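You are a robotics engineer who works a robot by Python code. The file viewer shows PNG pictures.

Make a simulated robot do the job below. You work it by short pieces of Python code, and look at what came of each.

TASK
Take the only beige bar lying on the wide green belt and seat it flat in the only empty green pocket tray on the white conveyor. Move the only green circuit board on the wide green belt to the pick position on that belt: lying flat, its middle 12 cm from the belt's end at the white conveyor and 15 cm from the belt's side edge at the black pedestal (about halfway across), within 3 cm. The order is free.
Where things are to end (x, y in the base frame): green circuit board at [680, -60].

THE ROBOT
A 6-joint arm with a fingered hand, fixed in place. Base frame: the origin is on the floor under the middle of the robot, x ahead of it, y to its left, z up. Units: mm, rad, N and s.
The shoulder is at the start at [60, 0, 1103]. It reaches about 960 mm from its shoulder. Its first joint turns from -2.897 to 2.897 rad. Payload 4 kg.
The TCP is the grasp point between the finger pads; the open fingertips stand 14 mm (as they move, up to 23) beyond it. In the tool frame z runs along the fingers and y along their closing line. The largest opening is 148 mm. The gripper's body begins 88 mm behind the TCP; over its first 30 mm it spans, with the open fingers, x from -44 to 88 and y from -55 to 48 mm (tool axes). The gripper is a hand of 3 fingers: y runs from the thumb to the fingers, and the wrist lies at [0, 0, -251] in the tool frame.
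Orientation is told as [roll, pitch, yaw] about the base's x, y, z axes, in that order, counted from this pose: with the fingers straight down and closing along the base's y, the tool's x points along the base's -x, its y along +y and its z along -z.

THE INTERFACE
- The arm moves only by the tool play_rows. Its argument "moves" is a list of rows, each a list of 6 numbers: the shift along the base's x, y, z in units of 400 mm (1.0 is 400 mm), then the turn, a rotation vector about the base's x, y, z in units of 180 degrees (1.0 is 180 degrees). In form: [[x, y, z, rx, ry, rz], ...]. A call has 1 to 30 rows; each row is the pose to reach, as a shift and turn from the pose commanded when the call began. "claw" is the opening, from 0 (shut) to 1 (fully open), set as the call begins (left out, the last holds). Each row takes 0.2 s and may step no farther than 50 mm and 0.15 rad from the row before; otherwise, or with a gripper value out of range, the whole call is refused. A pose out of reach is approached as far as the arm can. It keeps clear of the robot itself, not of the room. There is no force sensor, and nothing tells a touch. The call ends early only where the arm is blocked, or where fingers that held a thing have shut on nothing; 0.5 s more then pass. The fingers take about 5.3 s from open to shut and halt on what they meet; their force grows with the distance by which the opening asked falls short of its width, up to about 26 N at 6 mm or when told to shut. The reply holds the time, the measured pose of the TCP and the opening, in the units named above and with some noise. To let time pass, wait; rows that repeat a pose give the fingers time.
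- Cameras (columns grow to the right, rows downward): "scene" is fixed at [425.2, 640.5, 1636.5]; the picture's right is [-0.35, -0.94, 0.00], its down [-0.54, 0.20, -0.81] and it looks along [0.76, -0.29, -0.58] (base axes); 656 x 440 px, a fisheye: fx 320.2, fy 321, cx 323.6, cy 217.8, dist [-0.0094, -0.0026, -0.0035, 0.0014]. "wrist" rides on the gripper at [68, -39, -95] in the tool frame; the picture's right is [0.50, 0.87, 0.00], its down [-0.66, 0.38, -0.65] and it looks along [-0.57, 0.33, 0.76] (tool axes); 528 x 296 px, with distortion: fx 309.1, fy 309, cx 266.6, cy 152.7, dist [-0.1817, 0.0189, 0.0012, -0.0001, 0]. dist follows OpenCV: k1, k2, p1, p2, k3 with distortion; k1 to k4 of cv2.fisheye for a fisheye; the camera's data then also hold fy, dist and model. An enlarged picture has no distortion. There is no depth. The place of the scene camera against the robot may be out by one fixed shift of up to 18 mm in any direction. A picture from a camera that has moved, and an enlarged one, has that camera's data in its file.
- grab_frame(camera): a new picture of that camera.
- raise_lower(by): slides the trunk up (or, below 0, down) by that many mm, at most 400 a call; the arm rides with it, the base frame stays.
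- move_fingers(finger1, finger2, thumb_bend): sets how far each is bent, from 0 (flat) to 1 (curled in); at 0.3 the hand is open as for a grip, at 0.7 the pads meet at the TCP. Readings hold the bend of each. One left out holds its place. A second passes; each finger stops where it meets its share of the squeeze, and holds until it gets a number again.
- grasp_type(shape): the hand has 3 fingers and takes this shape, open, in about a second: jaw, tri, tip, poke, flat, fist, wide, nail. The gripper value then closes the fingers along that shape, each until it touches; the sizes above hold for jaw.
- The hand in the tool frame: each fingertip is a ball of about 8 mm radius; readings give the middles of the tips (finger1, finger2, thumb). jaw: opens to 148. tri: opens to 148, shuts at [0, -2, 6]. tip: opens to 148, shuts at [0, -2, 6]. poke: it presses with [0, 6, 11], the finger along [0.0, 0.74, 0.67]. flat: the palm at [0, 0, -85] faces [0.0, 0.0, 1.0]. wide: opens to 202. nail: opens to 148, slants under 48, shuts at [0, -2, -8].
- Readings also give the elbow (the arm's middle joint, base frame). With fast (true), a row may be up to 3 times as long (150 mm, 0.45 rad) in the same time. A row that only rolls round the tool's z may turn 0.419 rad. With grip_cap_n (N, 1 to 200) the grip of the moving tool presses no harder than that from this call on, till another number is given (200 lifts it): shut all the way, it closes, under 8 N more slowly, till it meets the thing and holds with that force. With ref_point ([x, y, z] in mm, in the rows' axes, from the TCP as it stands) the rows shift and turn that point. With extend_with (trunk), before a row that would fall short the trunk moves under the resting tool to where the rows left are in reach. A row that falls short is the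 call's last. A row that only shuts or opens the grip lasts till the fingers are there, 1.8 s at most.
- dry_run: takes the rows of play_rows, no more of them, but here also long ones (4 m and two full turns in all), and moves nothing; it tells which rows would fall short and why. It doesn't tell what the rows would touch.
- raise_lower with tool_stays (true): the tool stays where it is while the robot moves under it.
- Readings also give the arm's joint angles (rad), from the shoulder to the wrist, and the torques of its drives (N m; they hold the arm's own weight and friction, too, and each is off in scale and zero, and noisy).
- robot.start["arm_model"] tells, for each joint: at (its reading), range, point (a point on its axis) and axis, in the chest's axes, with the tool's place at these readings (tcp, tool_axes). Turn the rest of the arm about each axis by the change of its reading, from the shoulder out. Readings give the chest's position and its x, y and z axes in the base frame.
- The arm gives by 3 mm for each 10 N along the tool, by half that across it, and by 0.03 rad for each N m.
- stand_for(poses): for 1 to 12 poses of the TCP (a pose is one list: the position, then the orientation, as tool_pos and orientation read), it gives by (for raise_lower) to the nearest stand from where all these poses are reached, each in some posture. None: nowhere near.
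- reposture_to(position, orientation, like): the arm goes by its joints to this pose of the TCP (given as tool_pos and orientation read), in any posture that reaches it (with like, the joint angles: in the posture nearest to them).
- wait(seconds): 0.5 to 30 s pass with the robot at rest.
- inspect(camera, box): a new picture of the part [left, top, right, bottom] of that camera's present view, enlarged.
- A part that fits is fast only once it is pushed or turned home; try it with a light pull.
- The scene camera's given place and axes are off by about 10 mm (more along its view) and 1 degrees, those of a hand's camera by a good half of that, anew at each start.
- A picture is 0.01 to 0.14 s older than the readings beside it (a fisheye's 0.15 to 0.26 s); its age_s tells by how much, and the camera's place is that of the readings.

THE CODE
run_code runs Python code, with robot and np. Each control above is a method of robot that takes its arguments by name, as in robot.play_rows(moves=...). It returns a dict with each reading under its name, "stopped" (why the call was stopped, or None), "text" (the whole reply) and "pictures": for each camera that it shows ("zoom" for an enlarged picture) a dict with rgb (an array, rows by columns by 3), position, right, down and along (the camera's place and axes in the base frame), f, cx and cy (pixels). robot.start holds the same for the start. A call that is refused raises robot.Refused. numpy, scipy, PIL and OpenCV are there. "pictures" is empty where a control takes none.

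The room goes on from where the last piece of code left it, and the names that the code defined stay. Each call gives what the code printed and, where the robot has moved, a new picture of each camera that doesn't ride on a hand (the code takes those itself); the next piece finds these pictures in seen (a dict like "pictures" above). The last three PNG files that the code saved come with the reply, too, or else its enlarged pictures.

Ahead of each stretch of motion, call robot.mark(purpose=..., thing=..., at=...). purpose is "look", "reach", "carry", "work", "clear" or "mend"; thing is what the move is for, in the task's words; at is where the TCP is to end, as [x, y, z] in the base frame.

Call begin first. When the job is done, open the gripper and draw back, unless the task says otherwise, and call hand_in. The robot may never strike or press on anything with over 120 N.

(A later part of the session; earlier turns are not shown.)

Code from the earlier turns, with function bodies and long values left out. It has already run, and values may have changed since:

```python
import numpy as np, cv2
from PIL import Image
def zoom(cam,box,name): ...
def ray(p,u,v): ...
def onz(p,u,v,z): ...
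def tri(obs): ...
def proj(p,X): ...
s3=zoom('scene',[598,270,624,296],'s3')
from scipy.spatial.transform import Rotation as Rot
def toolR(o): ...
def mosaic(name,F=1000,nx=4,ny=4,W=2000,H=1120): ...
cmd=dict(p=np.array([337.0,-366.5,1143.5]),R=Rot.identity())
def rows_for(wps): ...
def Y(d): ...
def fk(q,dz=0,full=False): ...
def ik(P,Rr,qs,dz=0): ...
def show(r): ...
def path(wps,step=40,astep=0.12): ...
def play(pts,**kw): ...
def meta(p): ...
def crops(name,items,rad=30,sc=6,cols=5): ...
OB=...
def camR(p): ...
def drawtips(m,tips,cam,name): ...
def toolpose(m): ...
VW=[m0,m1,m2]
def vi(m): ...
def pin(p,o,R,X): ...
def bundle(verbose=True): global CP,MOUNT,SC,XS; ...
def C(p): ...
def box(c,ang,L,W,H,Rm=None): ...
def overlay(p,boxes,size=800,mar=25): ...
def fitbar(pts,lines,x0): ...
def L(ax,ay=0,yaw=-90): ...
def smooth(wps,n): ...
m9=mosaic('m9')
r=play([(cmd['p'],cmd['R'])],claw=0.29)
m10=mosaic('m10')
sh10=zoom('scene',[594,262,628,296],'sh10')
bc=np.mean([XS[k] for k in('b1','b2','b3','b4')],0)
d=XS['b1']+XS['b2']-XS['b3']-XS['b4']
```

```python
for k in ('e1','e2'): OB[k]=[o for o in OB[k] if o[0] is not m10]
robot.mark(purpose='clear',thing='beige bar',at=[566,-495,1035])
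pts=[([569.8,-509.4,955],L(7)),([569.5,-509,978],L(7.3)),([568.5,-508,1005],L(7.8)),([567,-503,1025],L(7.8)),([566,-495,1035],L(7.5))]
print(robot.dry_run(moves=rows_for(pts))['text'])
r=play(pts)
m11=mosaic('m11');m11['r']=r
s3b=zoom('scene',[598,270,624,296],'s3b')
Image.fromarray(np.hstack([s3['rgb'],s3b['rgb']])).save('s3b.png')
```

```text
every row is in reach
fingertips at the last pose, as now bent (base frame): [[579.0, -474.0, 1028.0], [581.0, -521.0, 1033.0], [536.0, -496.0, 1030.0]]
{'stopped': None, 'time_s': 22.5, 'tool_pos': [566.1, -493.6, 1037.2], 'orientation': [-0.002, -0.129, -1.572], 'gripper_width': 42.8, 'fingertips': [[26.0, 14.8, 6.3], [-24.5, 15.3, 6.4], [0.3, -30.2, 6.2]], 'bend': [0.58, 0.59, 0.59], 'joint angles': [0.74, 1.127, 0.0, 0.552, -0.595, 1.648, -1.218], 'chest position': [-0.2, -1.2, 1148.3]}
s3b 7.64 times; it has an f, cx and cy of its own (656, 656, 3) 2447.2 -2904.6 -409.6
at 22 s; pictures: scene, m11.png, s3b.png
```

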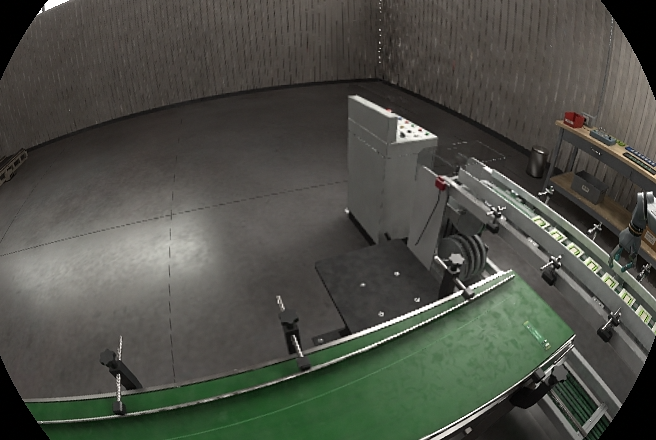

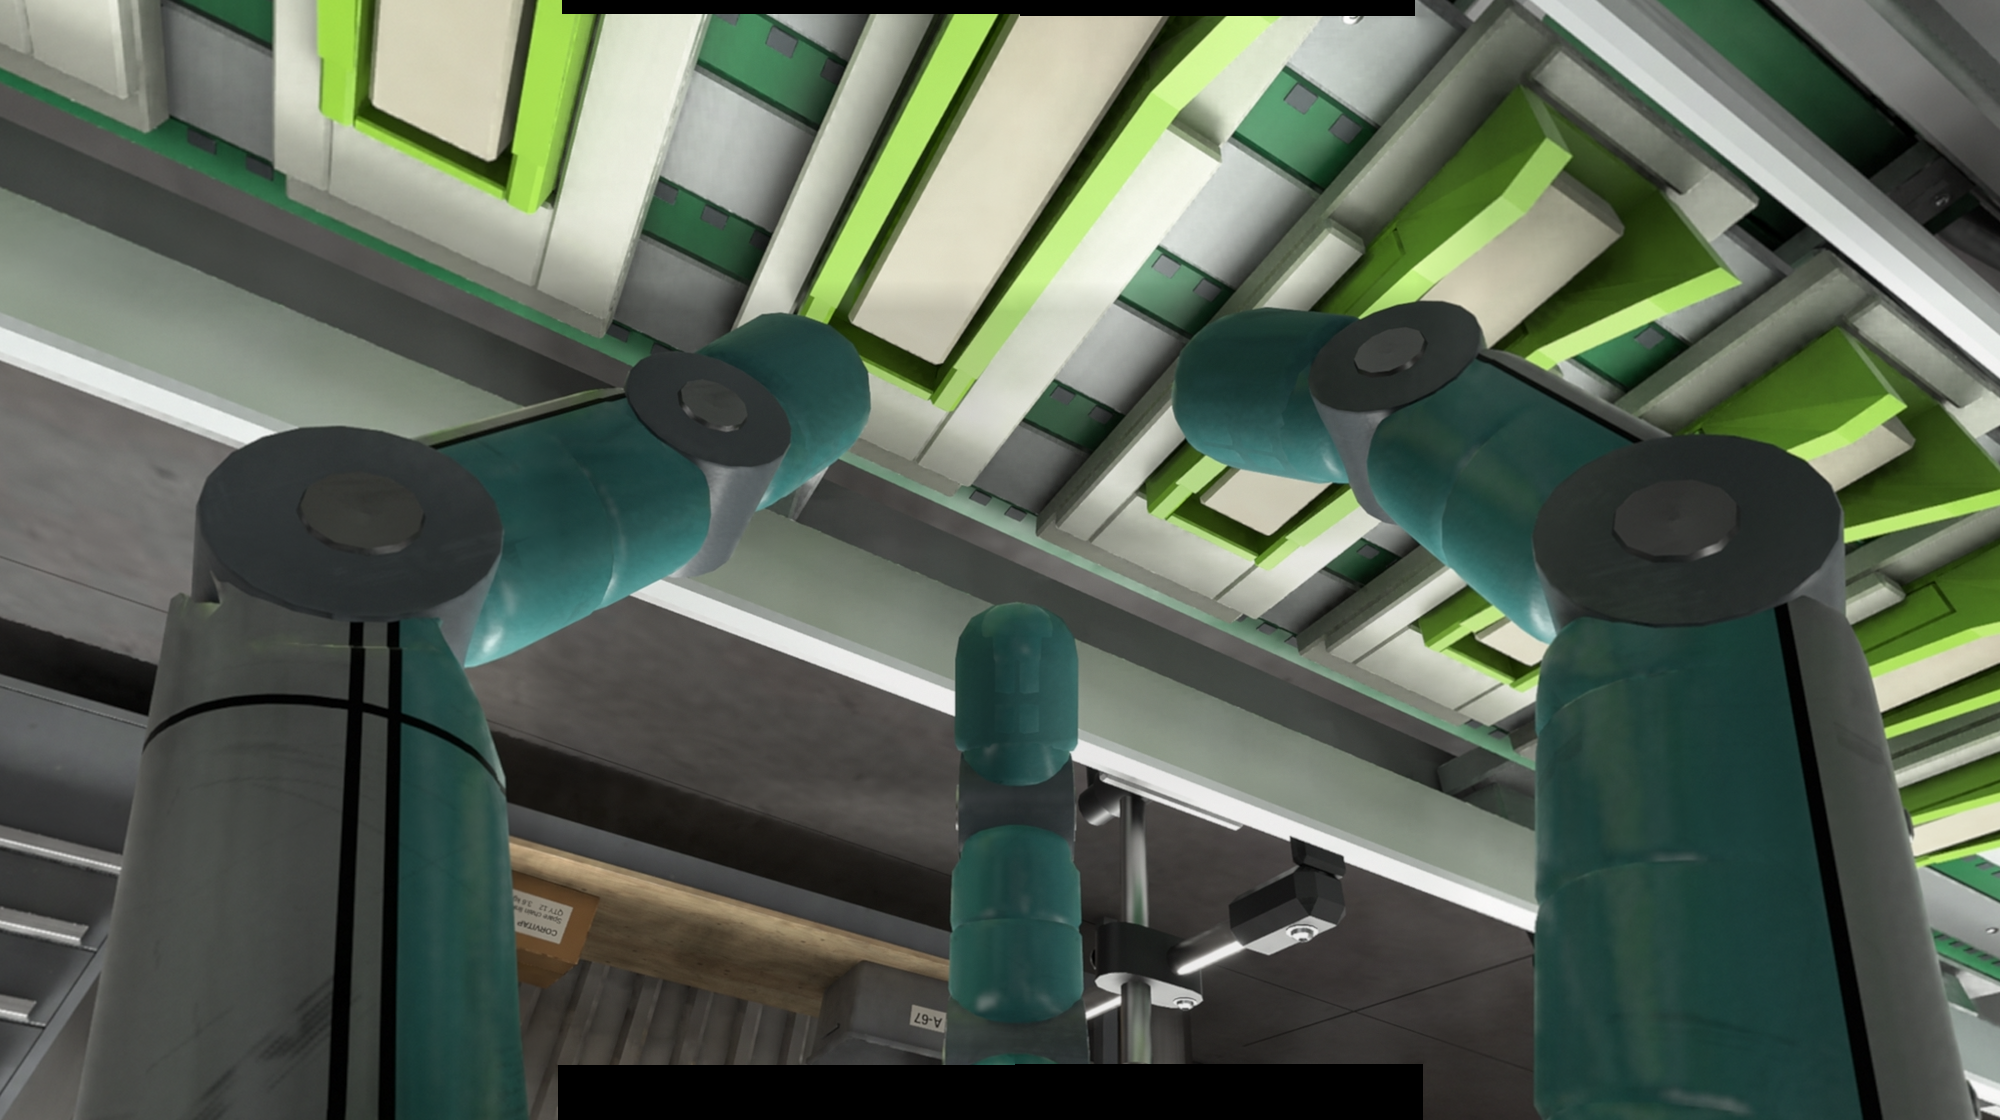

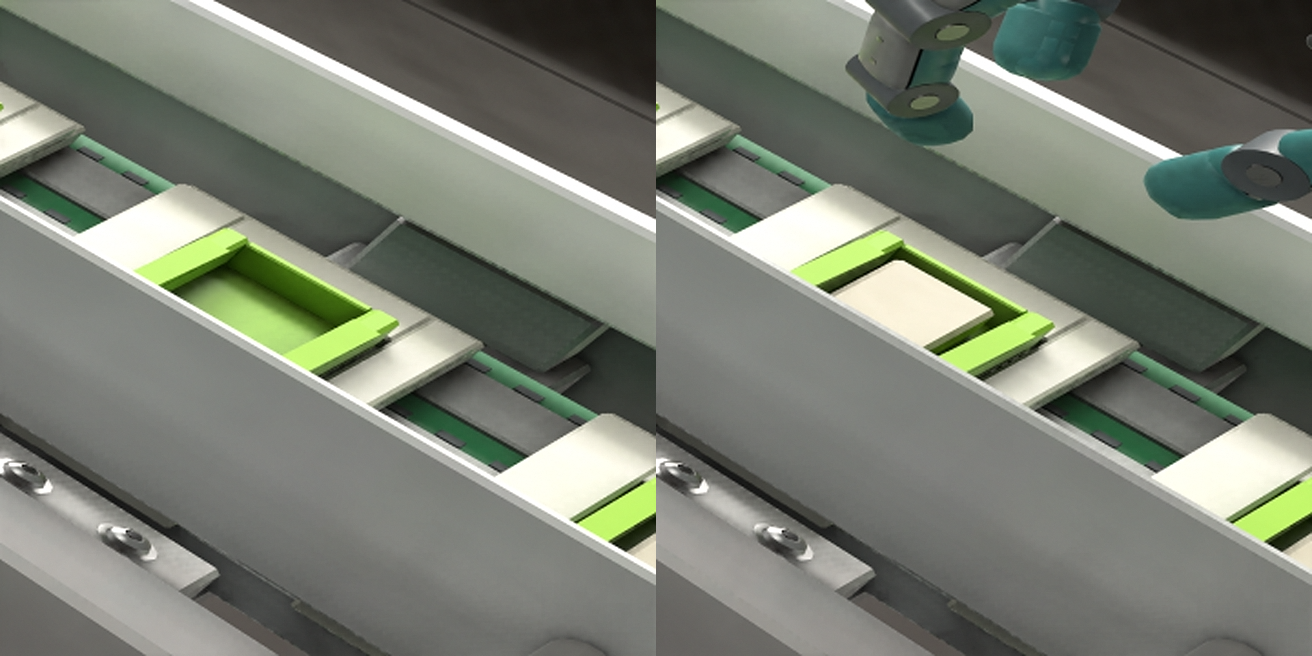

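```python
VW.append(m11)
OB['barc2'].append((m11,486,162));OB['h3'].append((m11,1573,155));OB['h4'].append((m11,1547,136));OB['h1'].append((m11,1742,283))
bundle(False)
print(tri([(C(m11),853,323),(C(s3b),334,312)]),tri([(C(m11),937,365),(C(s3b),242,260)]),XS['barc'],XS['barc2'])
robot.mark(purpose='reach',thing='green circuit board',at=[590,-33,945])
r=robot.grasp_type(shape='nail');show(r)
pts=smooth([([572,-380,1042],L(5,0,-67)),([583,-160,1025],L(1,0,-22)),([589,-55,995],Y(-2)),([590,-33,972],Y(0))],19)
print(robot.dry_run(moves=rows_for(pts))['text'])
r=play(pts,claw=0.32)
m12=mosaic('m12');m12['r']=r
sh12=zoom('scene',[510,295,570,355],'sh12')
```

```text
mount [-0.89 -1.62  0.87  0.25 -1.01 -0.05] [0.23 0.22 0.47 0.12 0.12 0.12] 
scene [  5.6    2.16 -10.64   1.87  -1.6   -0.45] 
poses [[ 0.12 -0.41  0.26 -0.01 -0.05  0.02]
 [-0.31  0.12  0.44  0.04 -0.05 -0.05]
 [-0.24  0.66 -0.62  0.02  0.08  0.03]
 [-0.01 -0.66  0.31  0.06 -0.03  0.02]
 [ 0.46 -0.52 -0.1  -0.04 -0.01 -0.05]
 [-0.32  0.49 -0.11  0.01  0.01  0.02]
 [-0.26  0.41 -0.42  0.04  0.02 -0.13]
 [ 0.41  0.17  0.01 -0.01  0.02  0.06]
 [ 0.39 -0.02  0.49 -0.04  0.03  0.15]
 [-0.21  0.12  0.34 -0.04  0.07  0.07]
 [ 0.01 -0.41 -0.74  0.04 -0.08 -0.19]] 
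caps [8.28 7.53] {0: array([[ 66.48, -46.38],
       [ 78.74, -13.97]]), 2: array([[ 62.08, -43.33],
       [ 55.22,  -9.11]]), 3: array([[ 61.83, -43.89],
       [ 54.84, -11.63]])} sd b1 [0.42 0.46 0.62] cost 67.60394293133398
(array([ 549.75, -559.7 ,  923.49]), [0.4, 0.4]) (array([ 572.58, -559.43,  923.99]), [0.1, 0.1]) [ 444.75 -564.5   924.06] [ 467.45 -563.24  924.95]
{'stopped': None, 'time_s': 23.4, 'tool_pos': [566.0, -493.7, 1037.1], 'orientation': [-0.002, -0.129, -1.572], 'gripper_width': 140.4, 'fingertips': [[69.9, 40.9, 6.7], [-70.3, 40.0, 7.3], [-0.5, -80.8, 7.2]], 'bend': [0.31, 0.31, 0.32], 'joint angles': [0.74, 1.129, 0.0, 0.548, -0.595, 1.651, -1.22], 'chest position': [-0.2, -1.2, 1148.3]}
every row is in reach
fingertips at the last pose, as now bent (base frame): [[519.0, 8.0, 966.0], [660.0, 7.0, 967.0], [590.0, -115.0, 967.0]]
{'stopped': None, 'time_s': 28.5, 'tool_pos': [589.7, -33.0, 973.5], 'orientation': [-0.004, -0.004, -0.004], 'gripper_width': 48.1, 'fingertips': [[28.1, 15.7, -8.6], [-27.1, 15.4, -7.9], [-0.3, -31.6, -7.9]], 'bend': [0.61, 0.61, 0.49], 'joint angles': [0.063, 0.71, 0.0, 1.653, -0.244, 0.902, -1.862], 'chest position': [2.1, 0.7, 1147.8]}
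sh12 5.12 times; it has an f, cx and cy of its own (656, 656, 3) 1638.8 -1110.1 -391.8
at 29 s; pictures: scene, m12.png, sh12.png
```

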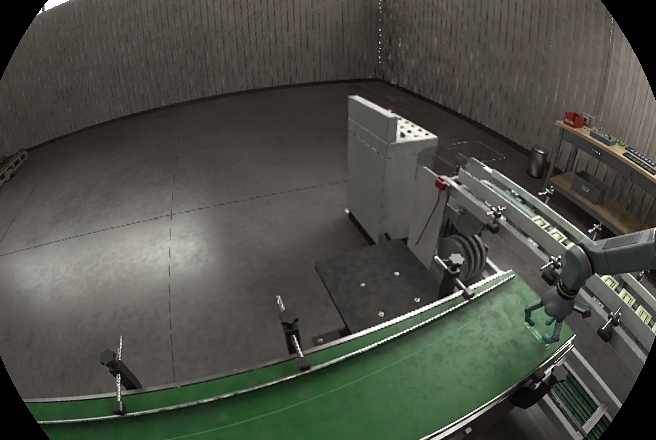

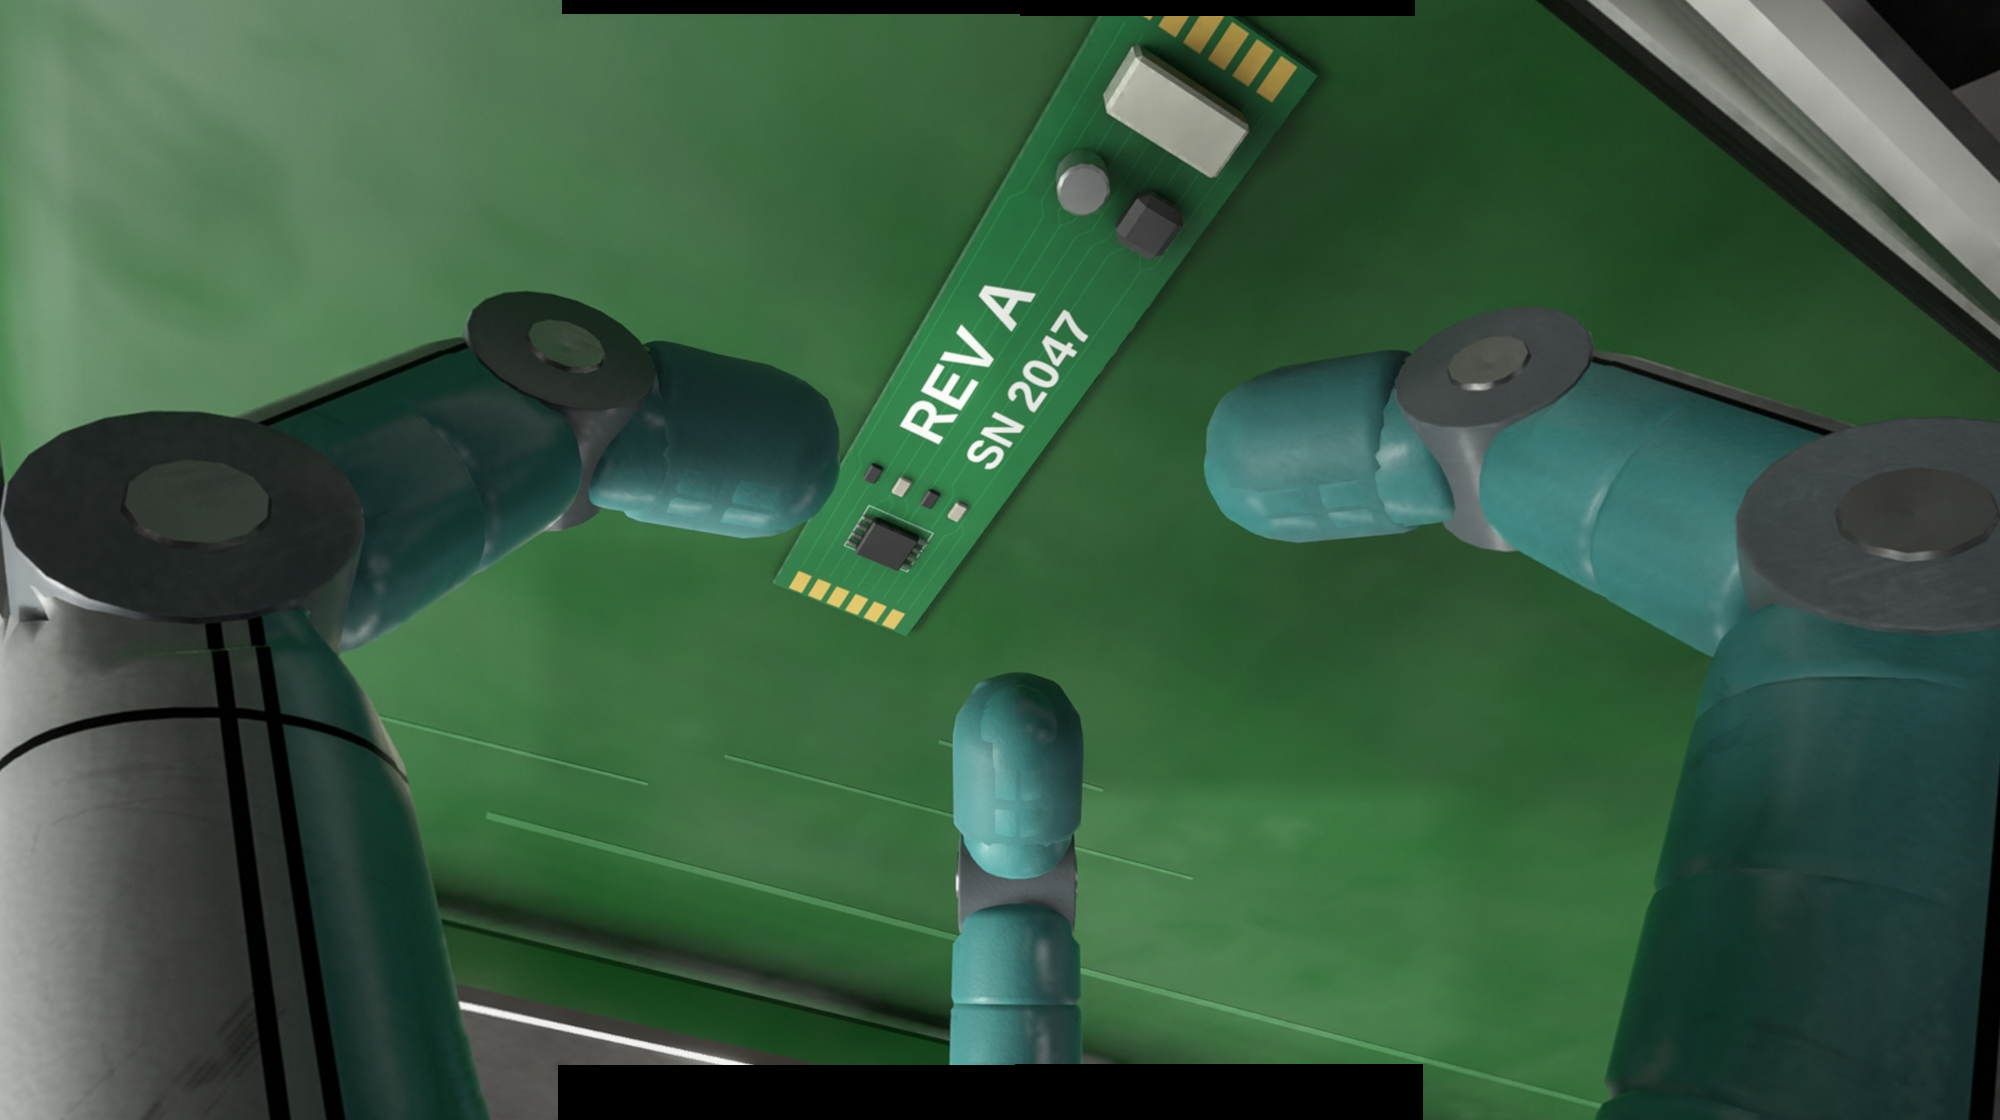

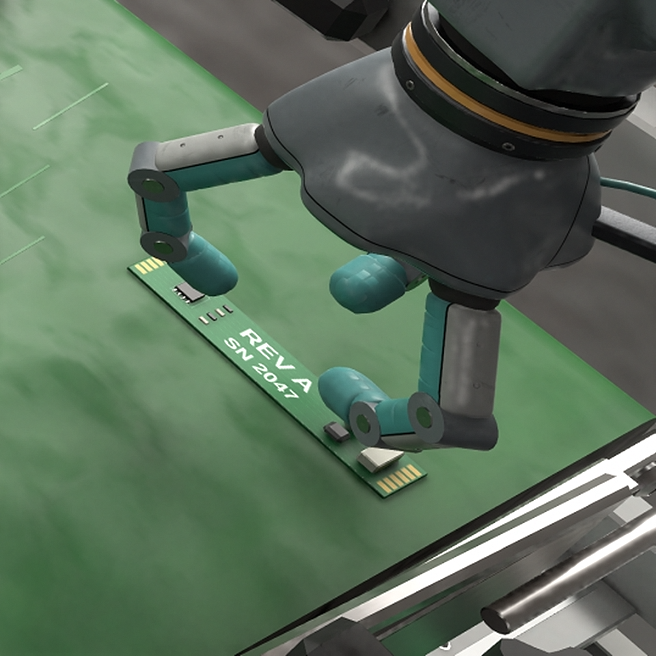

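```python
VW.append(m12)
for k,q in dict(b1=(774,583),b2=(906,636),b4=(1318,76),cap=(1082.5,189),sc1=(939,742),sc2=(1103,790.5),sc3=(1192,879)).items(): OB[k].append((m12,*q))
bundle(False)
for k in ('b1','b2','b3','b4','cap','sc1','sc2','sc3'): print(k,XS[k],[round(float(np.linalg.norm(proj(C(p),XS[k])[0]-[u,v])),1) for p,u,v in OB[k]])
bc=np.mean([XS[k] for k in('b1','b2','b3','b4')],0);print(bc,m12['T'][0])
assert np.linalg.norm(bc-[590.3,-37.3,939.3])<2
G2=np.array([bc[0]-1,bc[1]+7.5])
robot.mark(purpose='reach',thing='green circuit board',at=[float(G2[0]),float(G2[1]),938])
Rl=Rot.from_rotvec([0.003,0.003,0.003])
r=play([([*G2,z],Rl) for z in (960,949,943,940,938)])
m13=mosaic('m13');m13['r']=r
sh13=zoom('scene',[510,300,570,360],'sh13');print(r['joint torques'],m12['r']['joint torques'])
```

```text
mount [-0.93 -1.62  0.93  0.2  -1.   -0.01] [0.23 0.21 0.46 0.12 0.12 0.11] 
scene [  6.21   1.24 -10.58   1.92  -1.6   -0.49] 
poses [[ 0.16 -0.45  0.37 -0.01 -0.07  0.02]
 [-0.27  0.07  0.55  0.04 -0.06 -0.06]
 [-0.13  0.6  -0.49  0.02  0.08  0.02]
 [ 0.05 -0.69  0.41  0.06 -0.04  0.01]
 [ 0.53 -0.51  0.05 -0.04 -0.01 -0.06]
 [-0.25  0.48 -0.02  0.01  0.01  0.01]
 [-0.3   0.44 -0.43  0.04  0.02 -0.13]
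 [ 0.41  0.21  0.   -0.01  0.02  0.06]
 [ 0.39  0.02  0.49 -0.04  0.03  0.15]
 [-0.2   0.15  0.34 -0.04  0.07  0.07]
 [-0.02 -0.39 -0.76  0.04 -0.07 -0.19]
 [-0.31 -0.01 -0.66  0.    0.02  0.03]] 
caps [8.28 7.49] {0: array([[ 66.44, -46.35],
       [ 78.71, -13.91]]), 2: array([[ 62.02, -43.35],
       [ 55.16,  -9.11]]), 3: array([[ 61.75, -43.94],
       [ 54.74, -11.83]])} sd b1 [0.37 0.35 0.58] cost 70.1500350502304
b1 [645.24 -50.33 939.63] [0.5, 1.1, 0.6, 0.4, 0.6]
b2 [645.47 -24.81 939.6 ] [0.6, 0.6, 0.6, 0.7, 0.1]
b3 [535.46 -50.29 939.63] [0.8, 0.5, 0.5, 0.7]
b4 [535.57 -24.65 939.59] [1.5, 0.5, 0.6, 0.5, 0.2]
cap [559.32 -42.75 944.68] [1.1, 0.1, 0.3, 0.6, 0.1]
sc1 [670.81  -5.03 938.36] [1.2, 0.5, 1.0, 0.3, 0.5, 0.5, 0.0, 0.7]
sc2 [667.68  32.94 938.43] [0.2, 0.4, 0.8, 0.6, 0.5, 0.3, 0.3, 0.2]
sc3 [685.85  70.35 938.56] [1.5, 0.5, 0.5, 1.0, 0.4, 0.3, 0.3, 0.2]
[590.43 -37.52 939.61] [590.15 -33.53 972.61]
{'stopped': None, 'time_s': 30.0, 'tool_pos': [589.1, -30.8, 940.3], 'orientation': [0.002, 0.002, 0.001], 'gripper_width': 48.4, 'fingertips': [[28.1, 15.7, -8.6], [-27.1, 15.4, -7.9], [-0.3, -31.6, -7.9]], 'bend': [0.61, 0.61, 0.49], 'joint angles': [0.059, 0.768, 0.0, 1.667, -0.211, 0.826, -1.852], 'chest position': [1.9, 0.8, 1147.8]}
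sh13 5.04 times; it has an f, cx and cy of its own (656, 656, 3) 1613.6 -1096.6 -417.5
[0.78, -27.62, -0.61, -5.94, -0.01, -0.12, -0.21] [0.22, -28.25, -0.31, -6.25, 0.1, -0.19, -0.19]
at 30 s; pictures: scene, m13.png, sh13.png
```

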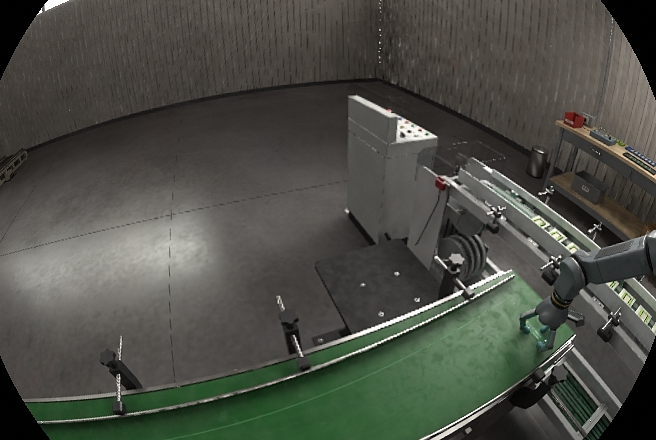

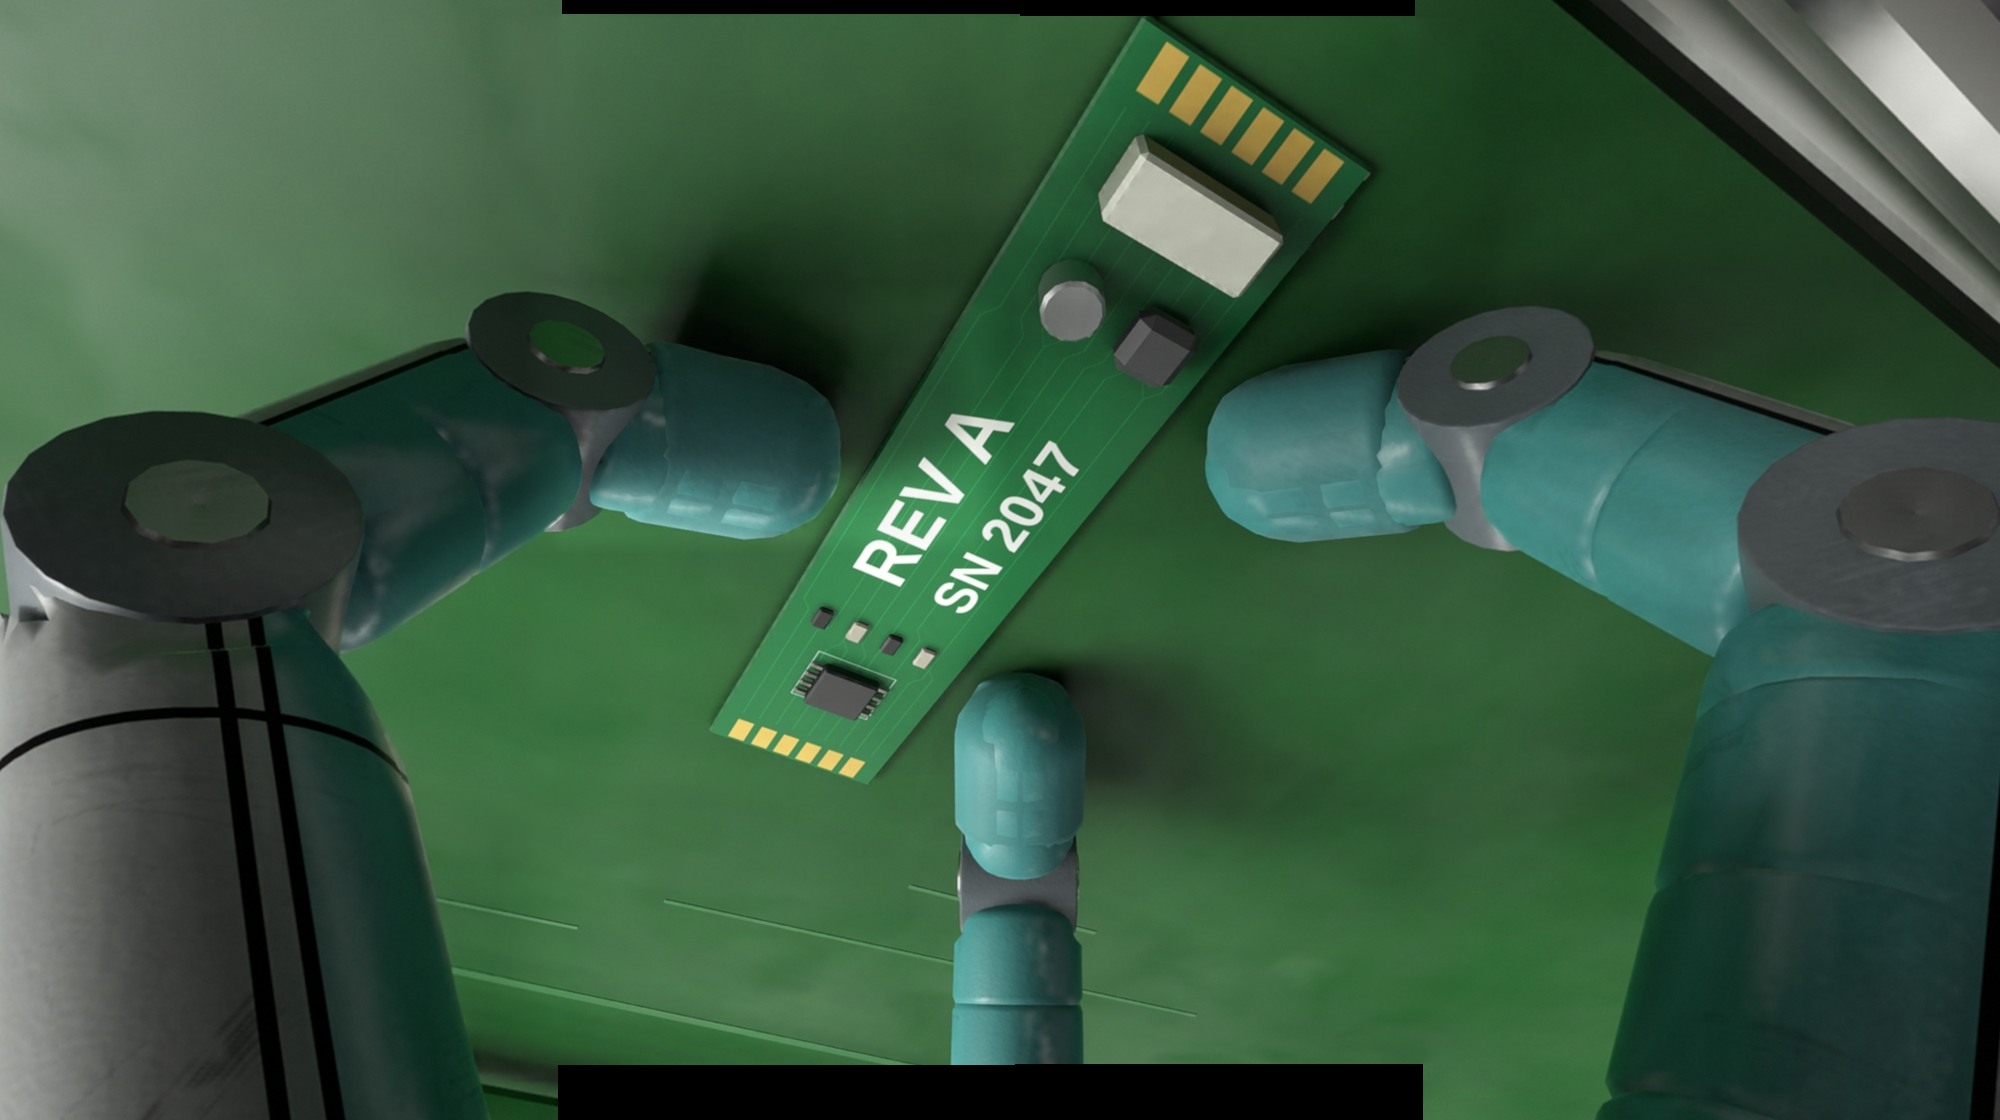

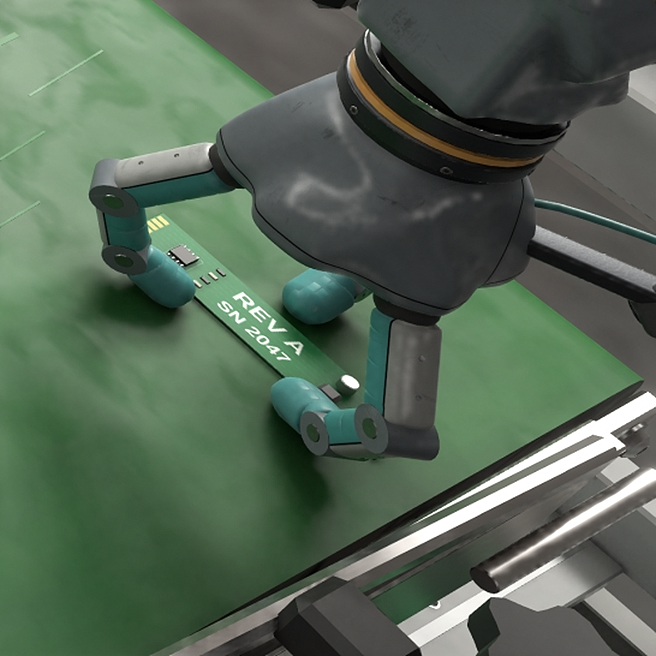

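```python
r=play([([G2[0],G2[1]+0.3,936.8],Rl)]*2,claw=0.0,grip_cap_n=5);print(r['joint torques'])
m14=mosaic('m14');m14['r']=r
sh14=zoom('scene',[518,312,560,354],'sh14')
```

```text
{'stopped': None, 'time_s': 31.1, 'tool_pos': [589.0, -28.7, 939.6], 'orientation': [0.002, 0.002, 0.001], 'gripper_width': 34.2, 'fingertips': [[19.0, 10.8, -8.1], [-21.7, 12.8, -8.5], [0.2, -25.7, -8.4]], 'bend': [0.67, 0.66, 0.53], 'joint angles': [0.058, 0.768, 0.0, 1.669, -0.213, 0.824, -1.848], 'chest position': [1.9, 0.9, 1147.8]}
[0.62, -26.56, -0.51, -5.36, 0.0, -0.3, -0.19]
sh14 7.28 times; it has an f, cx and cy of its own (656, 656, 3) 2330.6 -1689.1 -754.0
at 31 s; pictures: scene, m14.png, sh14.png
```

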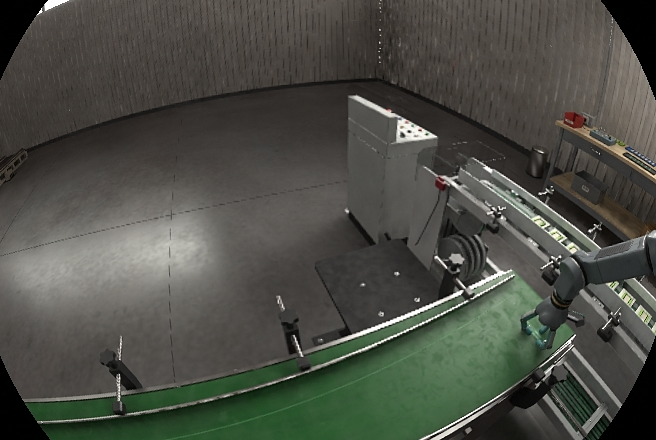

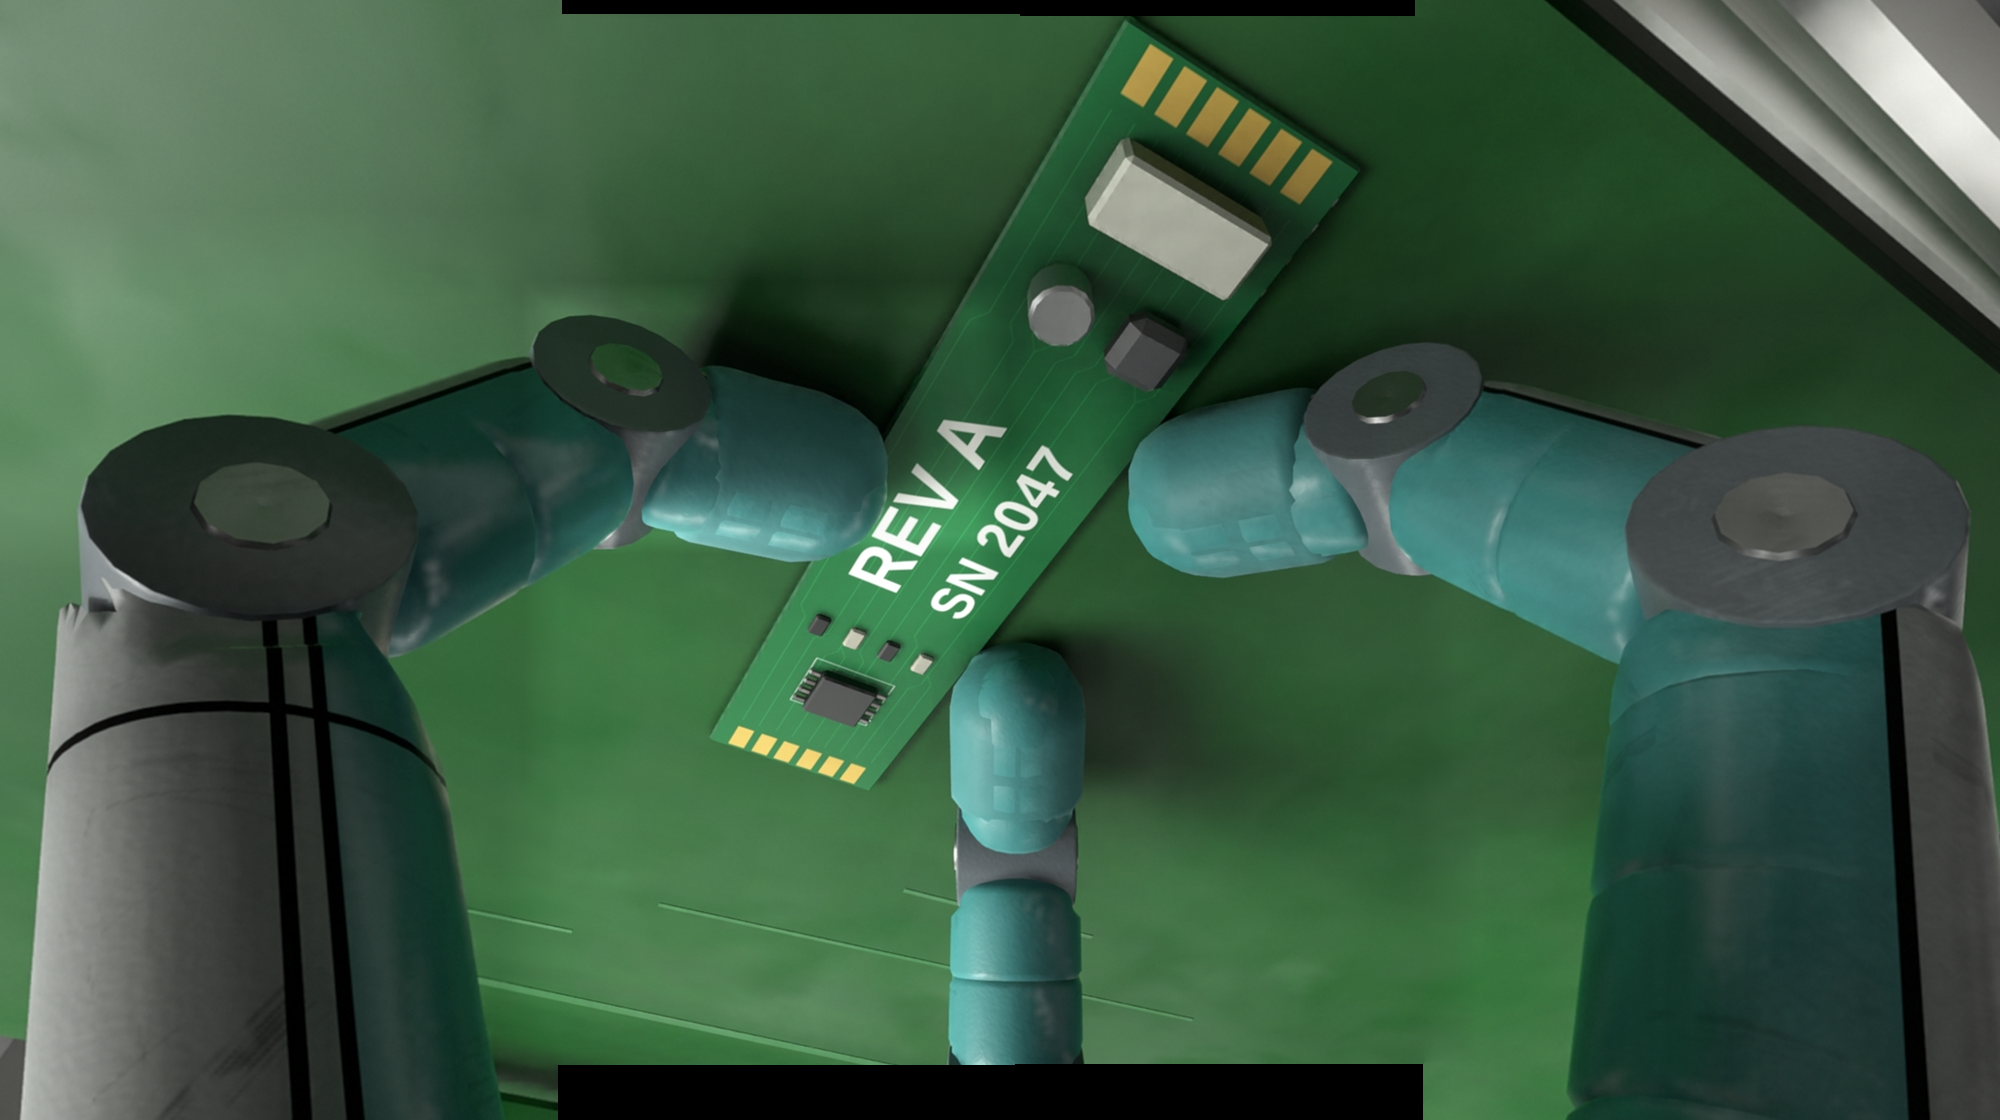

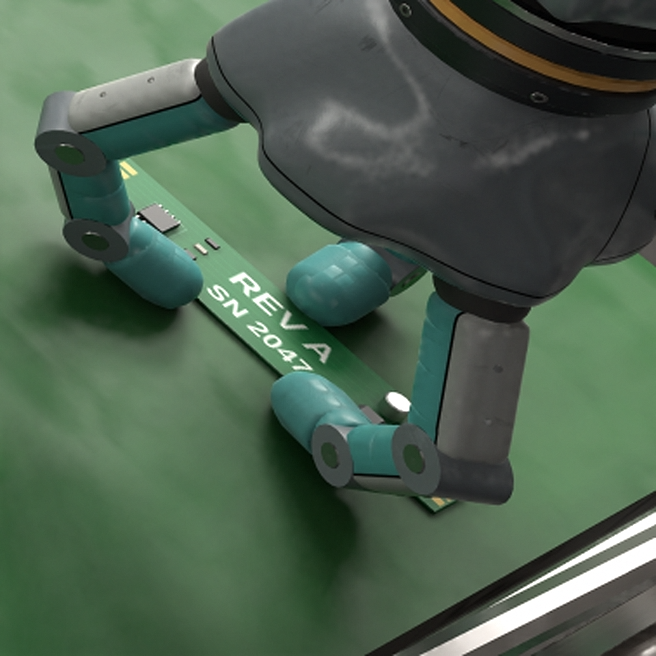

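```python
robot.mark(purpose='carry',thing='green circuit board',at=[679,-52.5,940])
r=play([([G2[0],G2[1]+0.3,z],Rl) for z in (939,945,952)])
m15=mosaic('m15');m15['r']=r
sh15=zoom('scene',[515,305,565,355],'sh15')
```

```text
{'stopped': 'stopped in row 3: the held thing left the tool; the commanded pose is now the measured one', 'time_s': 32.6, 'tool_pos': [590.0, -30.5, 952.6], 'orientation': [0.002, 0.002, 0.001], 'gripper_width': 16.9, 'fingertips': [[12.8, 7.2, -8.6], [-13.2, 7.8, -8.3], [-0.6, -16.2, -8.4]], 'bend': [0.72, 0.71, 0.58], 'joint angles': [0.058, 0.745, 0.0, 1.662, -0.222, 0.859, -1.859], 'chest position': [2.1, 0.8, 1147.8]}
sh15 6.11 times; it has an f, cx and cy of its own (656, 656, 3) 1955.2 -1381.2 -563.2
at 33 s; pictures: scene, m15.png, sh15.png
```

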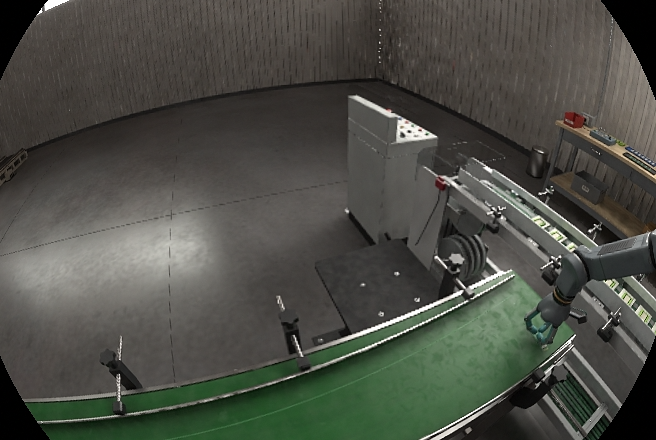

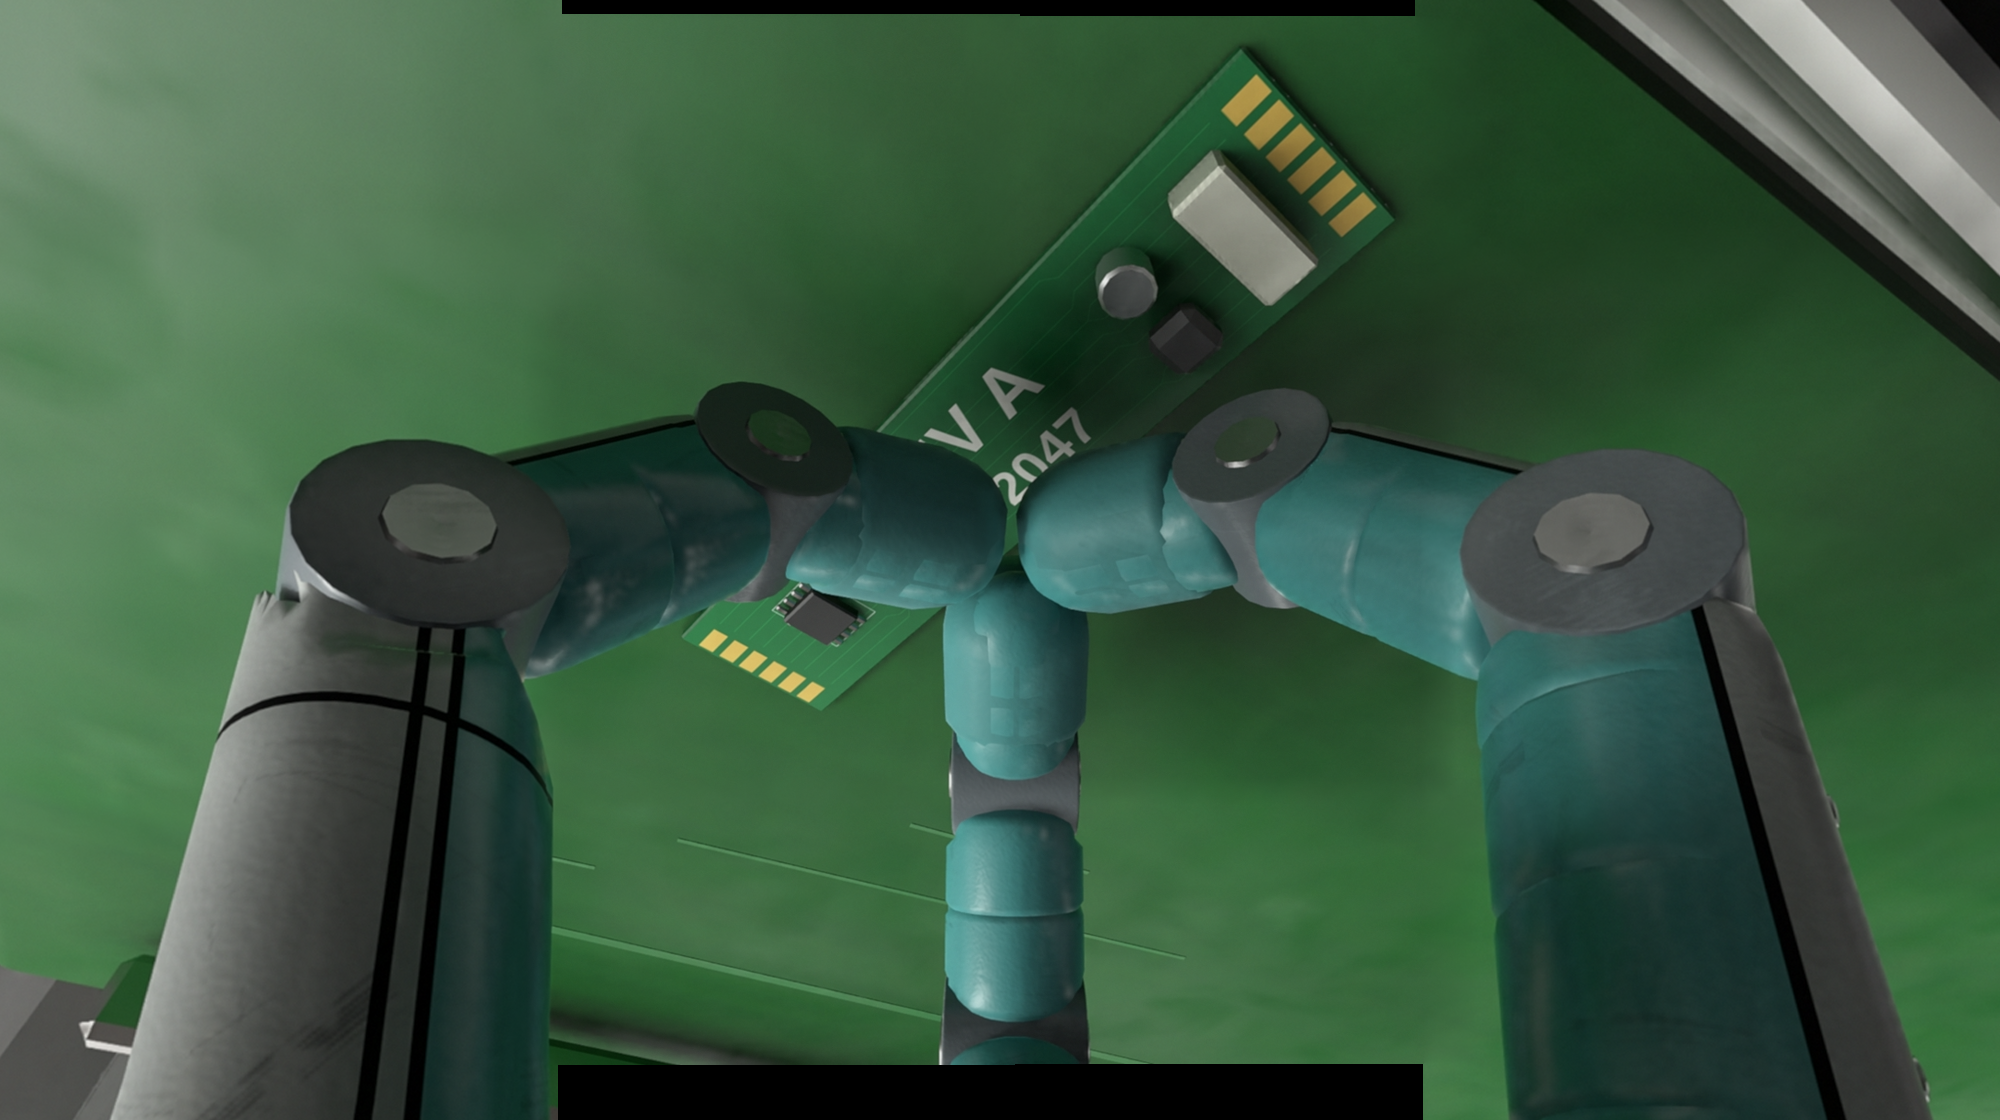

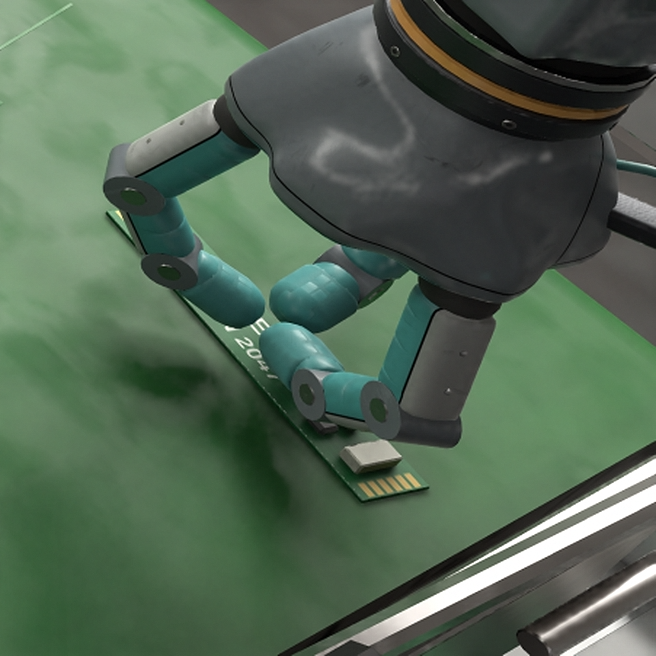

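```python
def setT(m): m['T']=toolpose(m);return m
def board(p,qs):
    A=np.array([onz(C(p),*q,939.6) for q in qs]);d=A[0]+A[1]-A[2]-A[3];print(A[:,:2].tolist().__repr__()[:0],'board',A.mean(0),np.degrees(np.arctan2(d[1],d[0])),np.linalg.norm(d)/2,np.linalg.norm(A[0]-A[1]),np.linalg.norm(A[2]-A[3]));return A.mean(0),np.degrees(np.arctan2(d[1],d[0]))
setT(m15);bc,ba=board(m15,[(683,637),(821,711),(1242,49),(1395,219)])
cmd['p']=m15['T'][0].copy();cmd['R']=Rot.from_euler('xyz',r['orientation']);print(cmd['p'])
G3=bc[:2]+[0,3.1]
robot.mark(purpose='mend',thing='green circuit board',at=[float(G3[0]),float(G3[1]),953])
r=play([([*G3,966],Y(0))])
r=robot.move_fingers(finger1=0.675,finger2=0.675,thumb_bend=0.675);show(r);print(r['joint torques'])
m16=mosaic('m16');m16['r']=r;setT(m16)
sh16=zoom('scene',[515,305,565,355],'sh16')
```

```text
board [591.4  -35.09 939.6 ] -11.100945254851199 109.54239796028207 25.622146577932455 25.77989220484754
[589.95 -29.9  951.9 ]
{'stopped': None, 'time_s': 33.9, 'tool_pos': [591.5, -32.8, 965.4], 'orientation': [0.002, 0.002, 0.001], 'gripper_width': 0.0, 'fingertips': [[5.5, 2.8, -5.8], [-7.8, 4.8, -4.8], [0.5, -7.7, -6.8]], 'bend': [0.74, 0.74, 0.64], 'joint angles': [0.063, 0.726, 0.0, 1.648, -0.232, 0.897, -1.874], 'chest position': [2.1, 0.8, 1147.8]}
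{'stopped': None, 'time_s': 35.3, 'tool_pos': [591.6, -32.8, 965.7], 'orientation': [0.002, 0.002, 0.001], 'gripper_width': 0.0, 'fingertips': [[7.0, 4.9, -2.0], [-7.2, 5.0, -2.3], [-0.2, -6.7, -2.7]], 'bend': [0.72, 0.72, 0.67], 'joint angles': [0.063, 0.726, 0.0, 1.648, -0.234, 0.899, -1.874], 'chest position': [2.1, 0.8, 1147.8]}
[0.03, -28.8, -0.6, -6.74, 0.01, -0.04, -0.19]
sh16 6.11 times; it has an f, cx and cy of its own (656, 656, 3) 1955.2 -1381.2 -563.2
at 35 s; pictures: scene, m16.png, sh16.png
```

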